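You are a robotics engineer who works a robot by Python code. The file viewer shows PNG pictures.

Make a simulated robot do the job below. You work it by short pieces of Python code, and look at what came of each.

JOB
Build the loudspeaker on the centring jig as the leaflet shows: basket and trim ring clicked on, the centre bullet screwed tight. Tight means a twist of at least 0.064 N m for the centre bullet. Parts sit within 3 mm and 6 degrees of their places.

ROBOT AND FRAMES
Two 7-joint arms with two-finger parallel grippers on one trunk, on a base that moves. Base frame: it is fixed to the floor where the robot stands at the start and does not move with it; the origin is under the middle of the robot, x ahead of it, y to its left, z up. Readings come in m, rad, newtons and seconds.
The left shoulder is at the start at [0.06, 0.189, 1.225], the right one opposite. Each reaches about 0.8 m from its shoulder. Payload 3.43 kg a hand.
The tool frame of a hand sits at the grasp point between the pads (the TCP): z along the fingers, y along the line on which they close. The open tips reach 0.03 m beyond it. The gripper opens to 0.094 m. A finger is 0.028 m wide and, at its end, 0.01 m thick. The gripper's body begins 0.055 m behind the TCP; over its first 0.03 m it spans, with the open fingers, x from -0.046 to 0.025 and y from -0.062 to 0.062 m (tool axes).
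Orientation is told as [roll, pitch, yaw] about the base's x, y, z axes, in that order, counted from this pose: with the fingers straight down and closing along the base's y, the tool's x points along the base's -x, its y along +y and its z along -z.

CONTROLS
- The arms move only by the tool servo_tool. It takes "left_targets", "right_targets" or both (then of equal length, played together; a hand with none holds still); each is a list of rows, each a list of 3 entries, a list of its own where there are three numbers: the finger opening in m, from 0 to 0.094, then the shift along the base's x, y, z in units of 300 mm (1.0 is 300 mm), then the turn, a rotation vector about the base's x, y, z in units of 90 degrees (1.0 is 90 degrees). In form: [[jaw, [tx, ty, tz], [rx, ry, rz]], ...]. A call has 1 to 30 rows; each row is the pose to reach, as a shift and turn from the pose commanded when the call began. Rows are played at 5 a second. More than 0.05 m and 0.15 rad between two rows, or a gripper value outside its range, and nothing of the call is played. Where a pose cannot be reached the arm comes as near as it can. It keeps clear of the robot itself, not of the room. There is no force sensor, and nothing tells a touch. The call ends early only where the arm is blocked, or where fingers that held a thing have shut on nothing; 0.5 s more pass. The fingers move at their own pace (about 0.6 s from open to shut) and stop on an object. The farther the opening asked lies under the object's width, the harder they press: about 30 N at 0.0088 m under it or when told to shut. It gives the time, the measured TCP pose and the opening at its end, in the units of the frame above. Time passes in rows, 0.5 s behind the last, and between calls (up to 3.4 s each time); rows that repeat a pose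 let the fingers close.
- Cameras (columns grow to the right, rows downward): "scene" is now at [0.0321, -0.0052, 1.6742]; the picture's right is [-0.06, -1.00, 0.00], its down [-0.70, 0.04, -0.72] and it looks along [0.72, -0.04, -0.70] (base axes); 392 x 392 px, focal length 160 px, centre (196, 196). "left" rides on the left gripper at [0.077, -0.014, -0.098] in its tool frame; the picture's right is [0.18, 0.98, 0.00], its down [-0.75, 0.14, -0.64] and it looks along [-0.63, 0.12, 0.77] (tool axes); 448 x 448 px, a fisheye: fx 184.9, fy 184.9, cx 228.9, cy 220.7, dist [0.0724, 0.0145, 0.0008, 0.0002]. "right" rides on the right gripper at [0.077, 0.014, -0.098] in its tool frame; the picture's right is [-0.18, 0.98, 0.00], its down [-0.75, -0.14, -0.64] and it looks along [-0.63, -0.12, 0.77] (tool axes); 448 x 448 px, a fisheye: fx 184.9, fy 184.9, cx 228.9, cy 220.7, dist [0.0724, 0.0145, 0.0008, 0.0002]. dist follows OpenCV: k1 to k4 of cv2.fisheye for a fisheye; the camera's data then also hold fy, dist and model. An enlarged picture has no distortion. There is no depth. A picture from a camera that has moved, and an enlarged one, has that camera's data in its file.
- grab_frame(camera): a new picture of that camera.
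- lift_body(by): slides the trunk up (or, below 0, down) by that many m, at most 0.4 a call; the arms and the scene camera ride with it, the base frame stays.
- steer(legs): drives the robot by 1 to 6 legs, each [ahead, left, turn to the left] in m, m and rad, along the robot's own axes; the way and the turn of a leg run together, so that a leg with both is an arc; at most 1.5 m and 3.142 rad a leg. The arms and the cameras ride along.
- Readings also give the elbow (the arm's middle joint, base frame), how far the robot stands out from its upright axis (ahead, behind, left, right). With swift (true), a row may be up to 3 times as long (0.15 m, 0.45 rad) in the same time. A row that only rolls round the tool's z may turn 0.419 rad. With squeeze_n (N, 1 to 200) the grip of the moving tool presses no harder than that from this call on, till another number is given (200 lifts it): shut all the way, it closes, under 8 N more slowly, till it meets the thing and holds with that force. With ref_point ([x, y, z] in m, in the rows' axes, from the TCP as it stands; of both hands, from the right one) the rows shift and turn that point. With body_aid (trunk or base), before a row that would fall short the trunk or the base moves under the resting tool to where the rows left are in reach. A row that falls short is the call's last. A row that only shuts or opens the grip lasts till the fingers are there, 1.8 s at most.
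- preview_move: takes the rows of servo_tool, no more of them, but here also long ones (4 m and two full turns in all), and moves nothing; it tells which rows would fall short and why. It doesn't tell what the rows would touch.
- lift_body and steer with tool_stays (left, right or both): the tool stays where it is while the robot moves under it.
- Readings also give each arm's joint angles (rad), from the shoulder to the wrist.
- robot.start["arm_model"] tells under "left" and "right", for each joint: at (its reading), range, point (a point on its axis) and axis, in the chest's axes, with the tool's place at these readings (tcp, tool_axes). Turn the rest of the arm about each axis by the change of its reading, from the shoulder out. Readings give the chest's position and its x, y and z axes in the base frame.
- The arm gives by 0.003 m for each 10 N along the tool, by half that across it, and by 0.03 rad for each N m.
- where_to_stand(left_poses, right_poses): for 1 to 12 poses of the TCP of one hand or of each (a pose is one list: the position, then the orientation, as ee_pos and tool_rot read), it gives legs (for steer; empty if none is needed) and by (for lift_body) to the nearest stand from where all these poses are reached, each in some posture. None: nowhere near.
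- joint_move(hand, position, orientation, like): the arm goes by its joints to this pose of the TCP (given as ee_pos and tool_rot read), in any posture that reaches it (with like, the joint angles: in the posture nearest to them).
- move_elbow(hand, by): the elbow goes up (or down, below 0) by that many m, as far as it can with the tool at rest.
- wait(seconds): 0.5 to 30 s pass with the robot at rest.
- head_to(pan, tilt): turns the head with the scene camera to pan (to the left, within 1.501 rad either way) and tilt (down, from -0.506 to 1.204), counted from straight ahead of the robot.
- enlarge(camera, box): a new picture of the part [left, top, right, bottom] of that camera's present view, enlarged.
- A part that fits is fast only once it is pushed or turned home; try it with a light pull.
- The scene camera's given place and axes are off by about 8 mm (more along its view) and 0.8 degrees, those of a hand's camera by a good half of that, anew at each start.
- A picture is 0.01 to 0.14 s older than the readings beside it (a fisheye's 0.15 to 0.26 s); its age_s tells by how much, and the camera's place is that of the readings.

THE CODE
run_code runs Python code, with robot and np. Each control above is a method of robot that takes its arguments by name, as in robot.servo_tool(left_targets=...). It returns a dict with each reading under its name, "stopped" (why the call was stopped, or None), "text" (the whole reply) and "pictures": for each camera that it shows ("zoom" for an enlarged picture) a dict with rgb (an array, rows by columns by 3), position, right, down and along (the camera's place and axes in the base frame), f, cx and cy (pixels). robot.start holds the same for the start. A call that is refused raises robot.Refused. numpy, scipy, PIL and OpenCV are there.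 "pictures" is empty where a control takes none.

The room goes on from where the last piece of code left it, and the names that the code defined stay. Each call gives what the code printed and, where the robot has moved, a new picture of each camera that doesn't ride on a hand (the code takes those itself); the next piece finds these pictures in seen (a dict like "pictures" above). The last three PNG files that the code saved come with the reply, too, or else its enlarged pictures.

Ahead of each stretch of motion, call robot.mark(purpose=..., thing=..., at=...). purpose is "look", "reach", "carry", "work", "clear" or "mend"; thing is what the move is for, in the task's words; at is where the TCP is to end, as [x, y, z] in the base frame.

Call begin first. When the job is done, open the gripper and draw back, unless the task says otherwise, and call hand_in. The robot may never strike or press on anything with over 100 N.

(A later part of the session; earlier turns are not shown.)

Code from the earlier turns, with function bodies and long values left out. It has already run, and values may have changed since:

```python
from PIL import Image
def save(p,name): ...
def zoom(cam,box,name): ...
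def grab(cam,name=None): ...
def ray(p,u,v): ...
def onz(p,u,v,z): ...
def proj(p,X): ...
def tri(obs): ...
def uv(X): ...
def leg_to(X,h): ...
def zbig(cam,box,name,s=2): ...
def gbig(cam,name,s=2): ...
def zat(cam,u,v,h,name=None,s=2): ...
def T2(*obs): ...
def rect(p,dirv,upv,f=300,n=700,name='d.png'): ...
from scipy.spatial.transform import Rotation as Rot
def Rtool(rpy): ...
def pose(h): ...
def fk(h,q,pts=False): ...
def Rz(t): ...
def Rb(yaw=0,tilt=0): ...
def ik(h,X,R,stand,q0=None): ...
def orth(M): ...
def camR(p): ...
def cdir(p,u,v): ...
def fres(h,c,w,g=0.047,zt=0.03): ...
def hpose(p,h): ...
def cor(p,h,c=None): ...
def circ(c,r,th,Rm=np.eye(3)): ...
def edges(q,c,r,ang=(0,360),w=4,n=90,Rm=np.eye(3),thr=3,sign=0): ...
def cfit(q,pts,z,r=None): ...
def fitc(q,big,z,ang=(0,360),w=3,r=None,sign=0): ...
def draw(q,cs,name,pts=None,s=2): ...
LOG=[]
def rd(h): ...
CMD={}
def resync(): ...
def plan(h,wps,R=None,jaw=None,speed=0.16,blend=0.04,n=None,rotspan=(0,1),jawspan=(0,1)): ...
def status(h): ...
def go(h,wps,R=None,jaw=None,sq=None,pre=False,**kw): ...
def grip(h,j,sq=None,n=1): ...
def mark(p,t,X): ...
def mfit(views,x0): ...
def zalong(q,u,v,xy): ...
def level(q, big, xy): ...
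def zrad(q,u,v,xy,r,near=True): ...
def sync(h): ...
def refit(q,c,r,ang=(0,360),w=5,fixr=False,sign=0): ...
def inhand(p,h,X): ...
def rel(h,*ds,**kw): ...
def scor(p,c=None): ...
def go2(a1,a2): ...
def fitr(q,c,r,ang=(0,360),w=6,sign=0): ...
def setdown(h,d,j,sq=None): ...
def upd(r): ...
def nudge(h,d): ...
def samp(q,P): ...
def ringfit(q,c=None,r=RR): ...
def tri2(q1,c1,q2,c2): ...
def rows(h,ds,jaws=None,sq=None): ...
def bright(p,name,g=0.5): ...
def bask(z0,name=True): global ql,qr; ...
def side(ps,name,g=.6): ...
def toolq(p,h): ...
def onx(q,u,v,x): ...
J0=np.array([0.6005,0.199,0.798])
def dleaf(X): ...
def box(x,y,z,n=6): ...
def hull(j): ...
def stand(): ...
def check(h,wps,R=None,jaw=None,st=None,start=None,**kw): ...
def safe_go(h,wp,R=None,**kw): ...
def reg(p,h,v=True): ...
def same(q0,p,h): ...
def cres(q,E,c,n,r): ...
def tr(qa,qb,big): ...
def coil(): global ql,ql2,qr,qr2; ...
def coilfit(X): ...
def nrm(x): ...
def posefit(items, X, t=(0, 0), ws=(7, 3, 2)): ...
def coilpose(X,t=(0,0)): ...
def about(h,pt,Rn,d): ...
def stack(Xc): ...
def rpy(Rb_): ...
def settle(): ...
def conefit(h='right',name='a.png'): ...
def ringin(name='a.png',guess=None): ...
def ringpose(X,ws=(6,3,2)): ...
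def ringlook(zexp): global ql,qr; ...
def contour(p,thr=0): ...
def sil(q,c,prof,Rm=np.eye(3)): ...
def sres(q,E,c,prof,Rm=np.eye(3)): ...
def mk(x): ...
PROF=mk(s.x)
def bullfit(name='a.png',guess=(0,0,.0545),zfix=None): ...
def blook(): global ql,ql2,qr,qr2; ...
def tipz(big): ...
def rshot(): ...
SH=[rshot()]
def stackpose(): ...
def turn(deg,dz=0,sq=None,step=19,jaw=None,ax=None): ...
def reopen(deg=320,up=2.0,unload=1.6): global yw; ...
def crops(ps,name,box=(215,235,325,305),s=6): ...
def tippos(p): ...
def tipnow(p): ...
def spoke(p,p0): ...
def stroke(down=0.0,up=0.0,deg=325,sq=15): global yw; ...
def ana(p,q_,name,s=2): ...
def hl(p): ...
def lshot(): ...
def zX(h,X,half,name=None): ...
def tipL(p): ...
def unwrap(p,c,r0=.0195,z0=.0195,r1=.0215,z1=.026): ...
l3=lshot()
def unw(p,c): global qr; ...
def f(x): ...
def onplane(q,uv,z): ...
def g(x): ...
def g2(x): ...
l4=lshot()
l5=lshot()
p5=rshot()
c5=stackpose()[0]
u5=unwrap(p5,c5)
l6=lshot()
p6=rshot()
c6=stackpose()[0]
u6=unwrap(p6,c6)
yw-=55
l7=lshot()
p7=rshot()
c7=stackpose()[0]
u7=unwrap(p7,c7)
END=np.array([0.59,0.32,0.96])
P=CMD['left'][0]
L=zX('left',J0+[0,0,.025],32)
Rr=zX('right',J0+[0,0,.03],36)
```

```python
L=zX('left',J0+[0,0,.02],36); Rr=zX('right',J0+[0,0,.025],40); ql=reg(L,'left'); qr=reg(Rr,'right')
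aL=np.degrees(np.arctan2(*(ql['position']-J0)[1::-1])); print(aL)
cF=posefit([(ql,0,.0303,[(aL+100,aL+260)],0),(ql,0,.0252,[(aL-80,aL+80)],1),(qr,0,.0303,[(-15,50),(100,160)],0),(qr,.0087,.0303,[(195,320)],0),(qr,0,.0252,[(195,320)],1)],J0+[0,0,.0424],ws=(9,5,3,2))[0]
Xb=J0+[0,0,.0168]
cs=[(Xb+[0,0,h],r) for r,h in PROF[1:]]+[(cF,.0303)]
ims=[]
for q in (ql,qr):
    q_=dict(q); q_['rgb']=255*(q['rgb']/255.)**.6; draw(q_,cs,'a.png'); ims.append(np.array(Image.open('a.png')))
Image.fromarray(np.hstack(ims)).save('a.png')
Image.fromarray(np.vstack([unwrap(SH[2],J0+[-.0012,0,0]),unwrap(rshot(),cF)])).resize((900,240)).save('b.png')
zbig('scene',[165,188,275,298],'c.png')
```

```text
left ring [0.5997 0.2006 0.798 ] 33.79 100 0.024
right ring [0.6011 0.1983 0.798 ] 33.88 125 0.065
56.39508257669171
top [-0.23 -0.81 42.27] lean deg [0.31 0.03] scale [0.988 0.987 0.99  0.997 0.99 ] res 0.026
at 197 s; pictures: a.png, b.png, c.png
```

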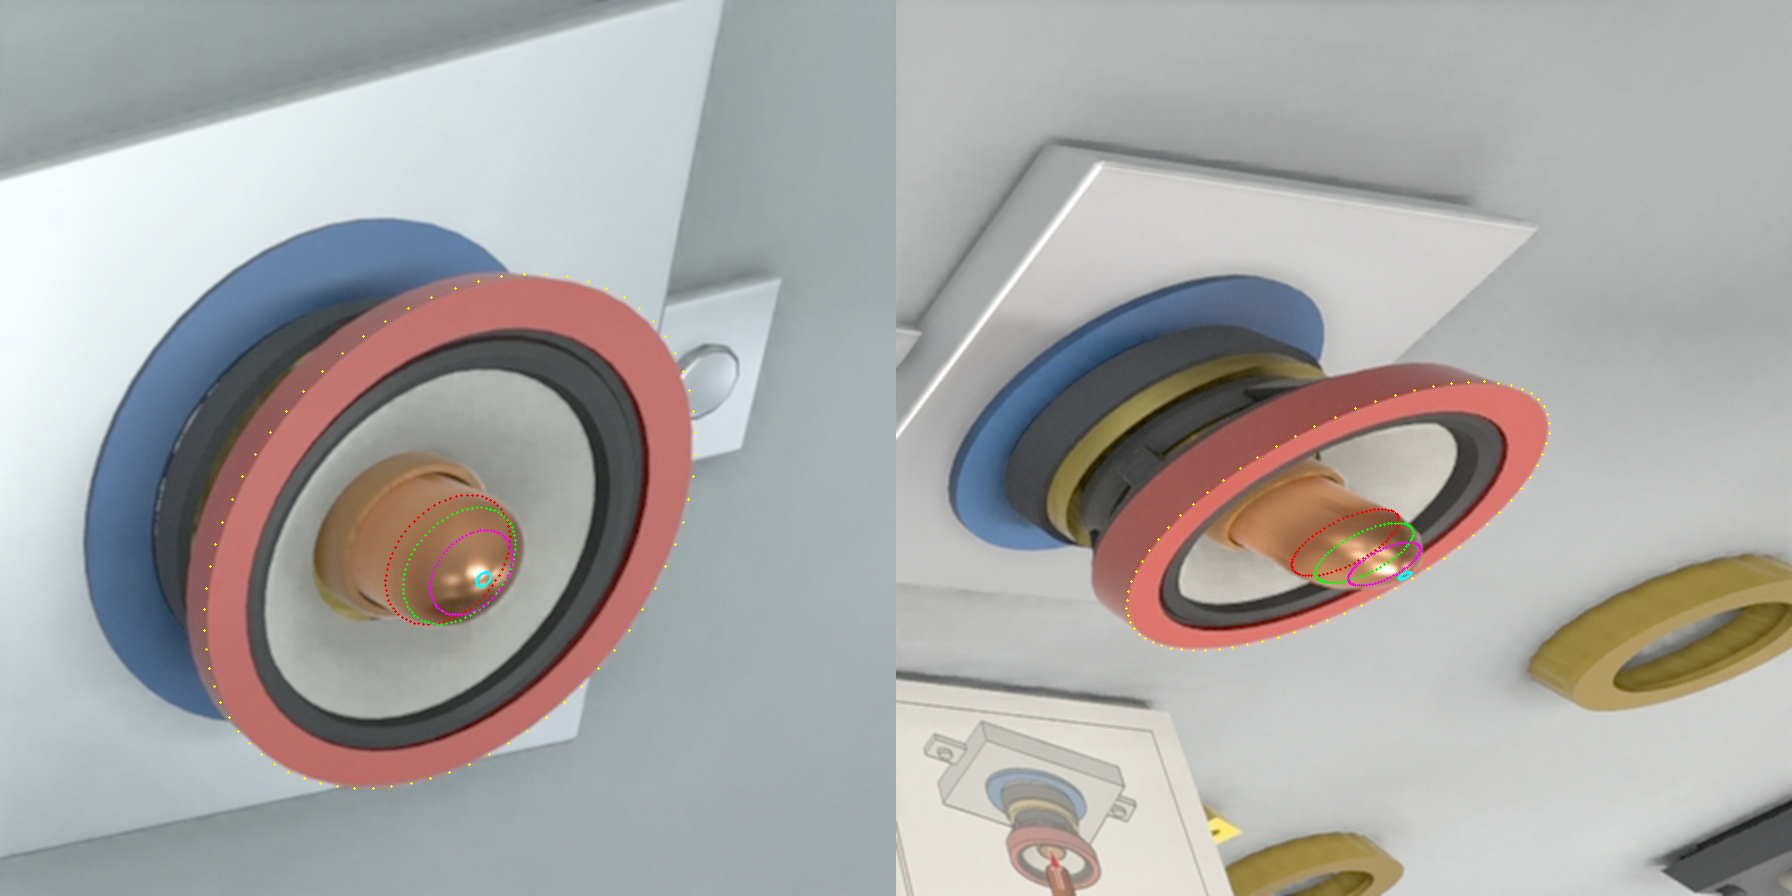

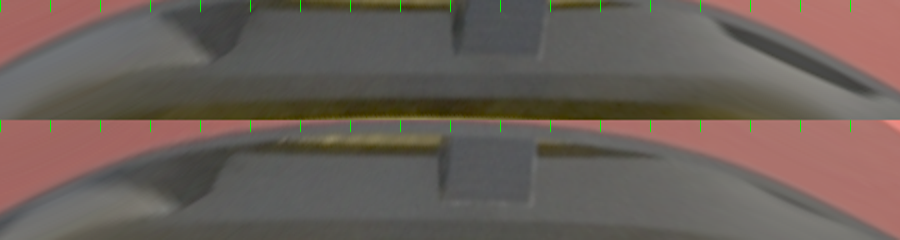

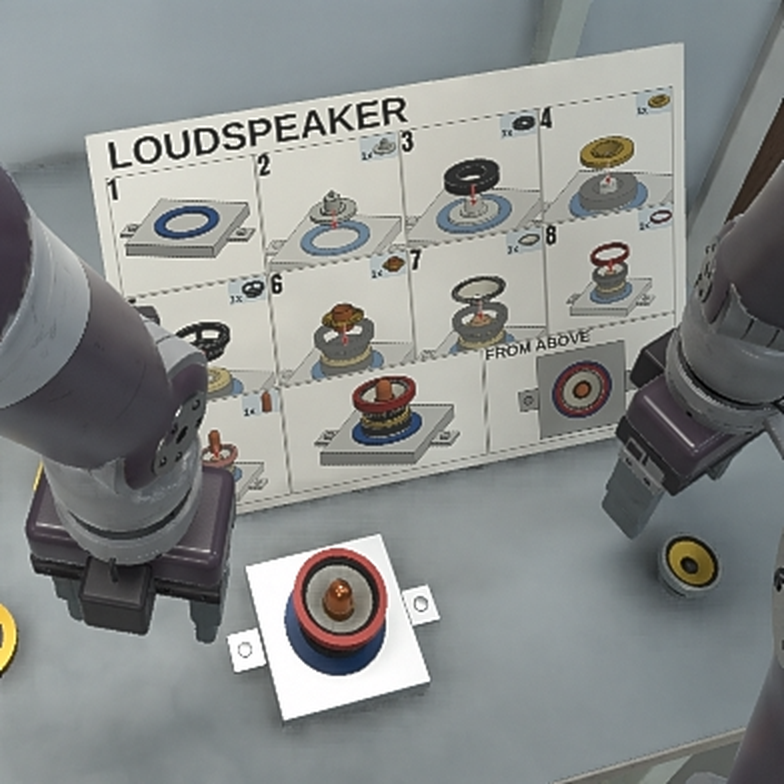

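Request:
hand_in()

```text
Handed in.
```

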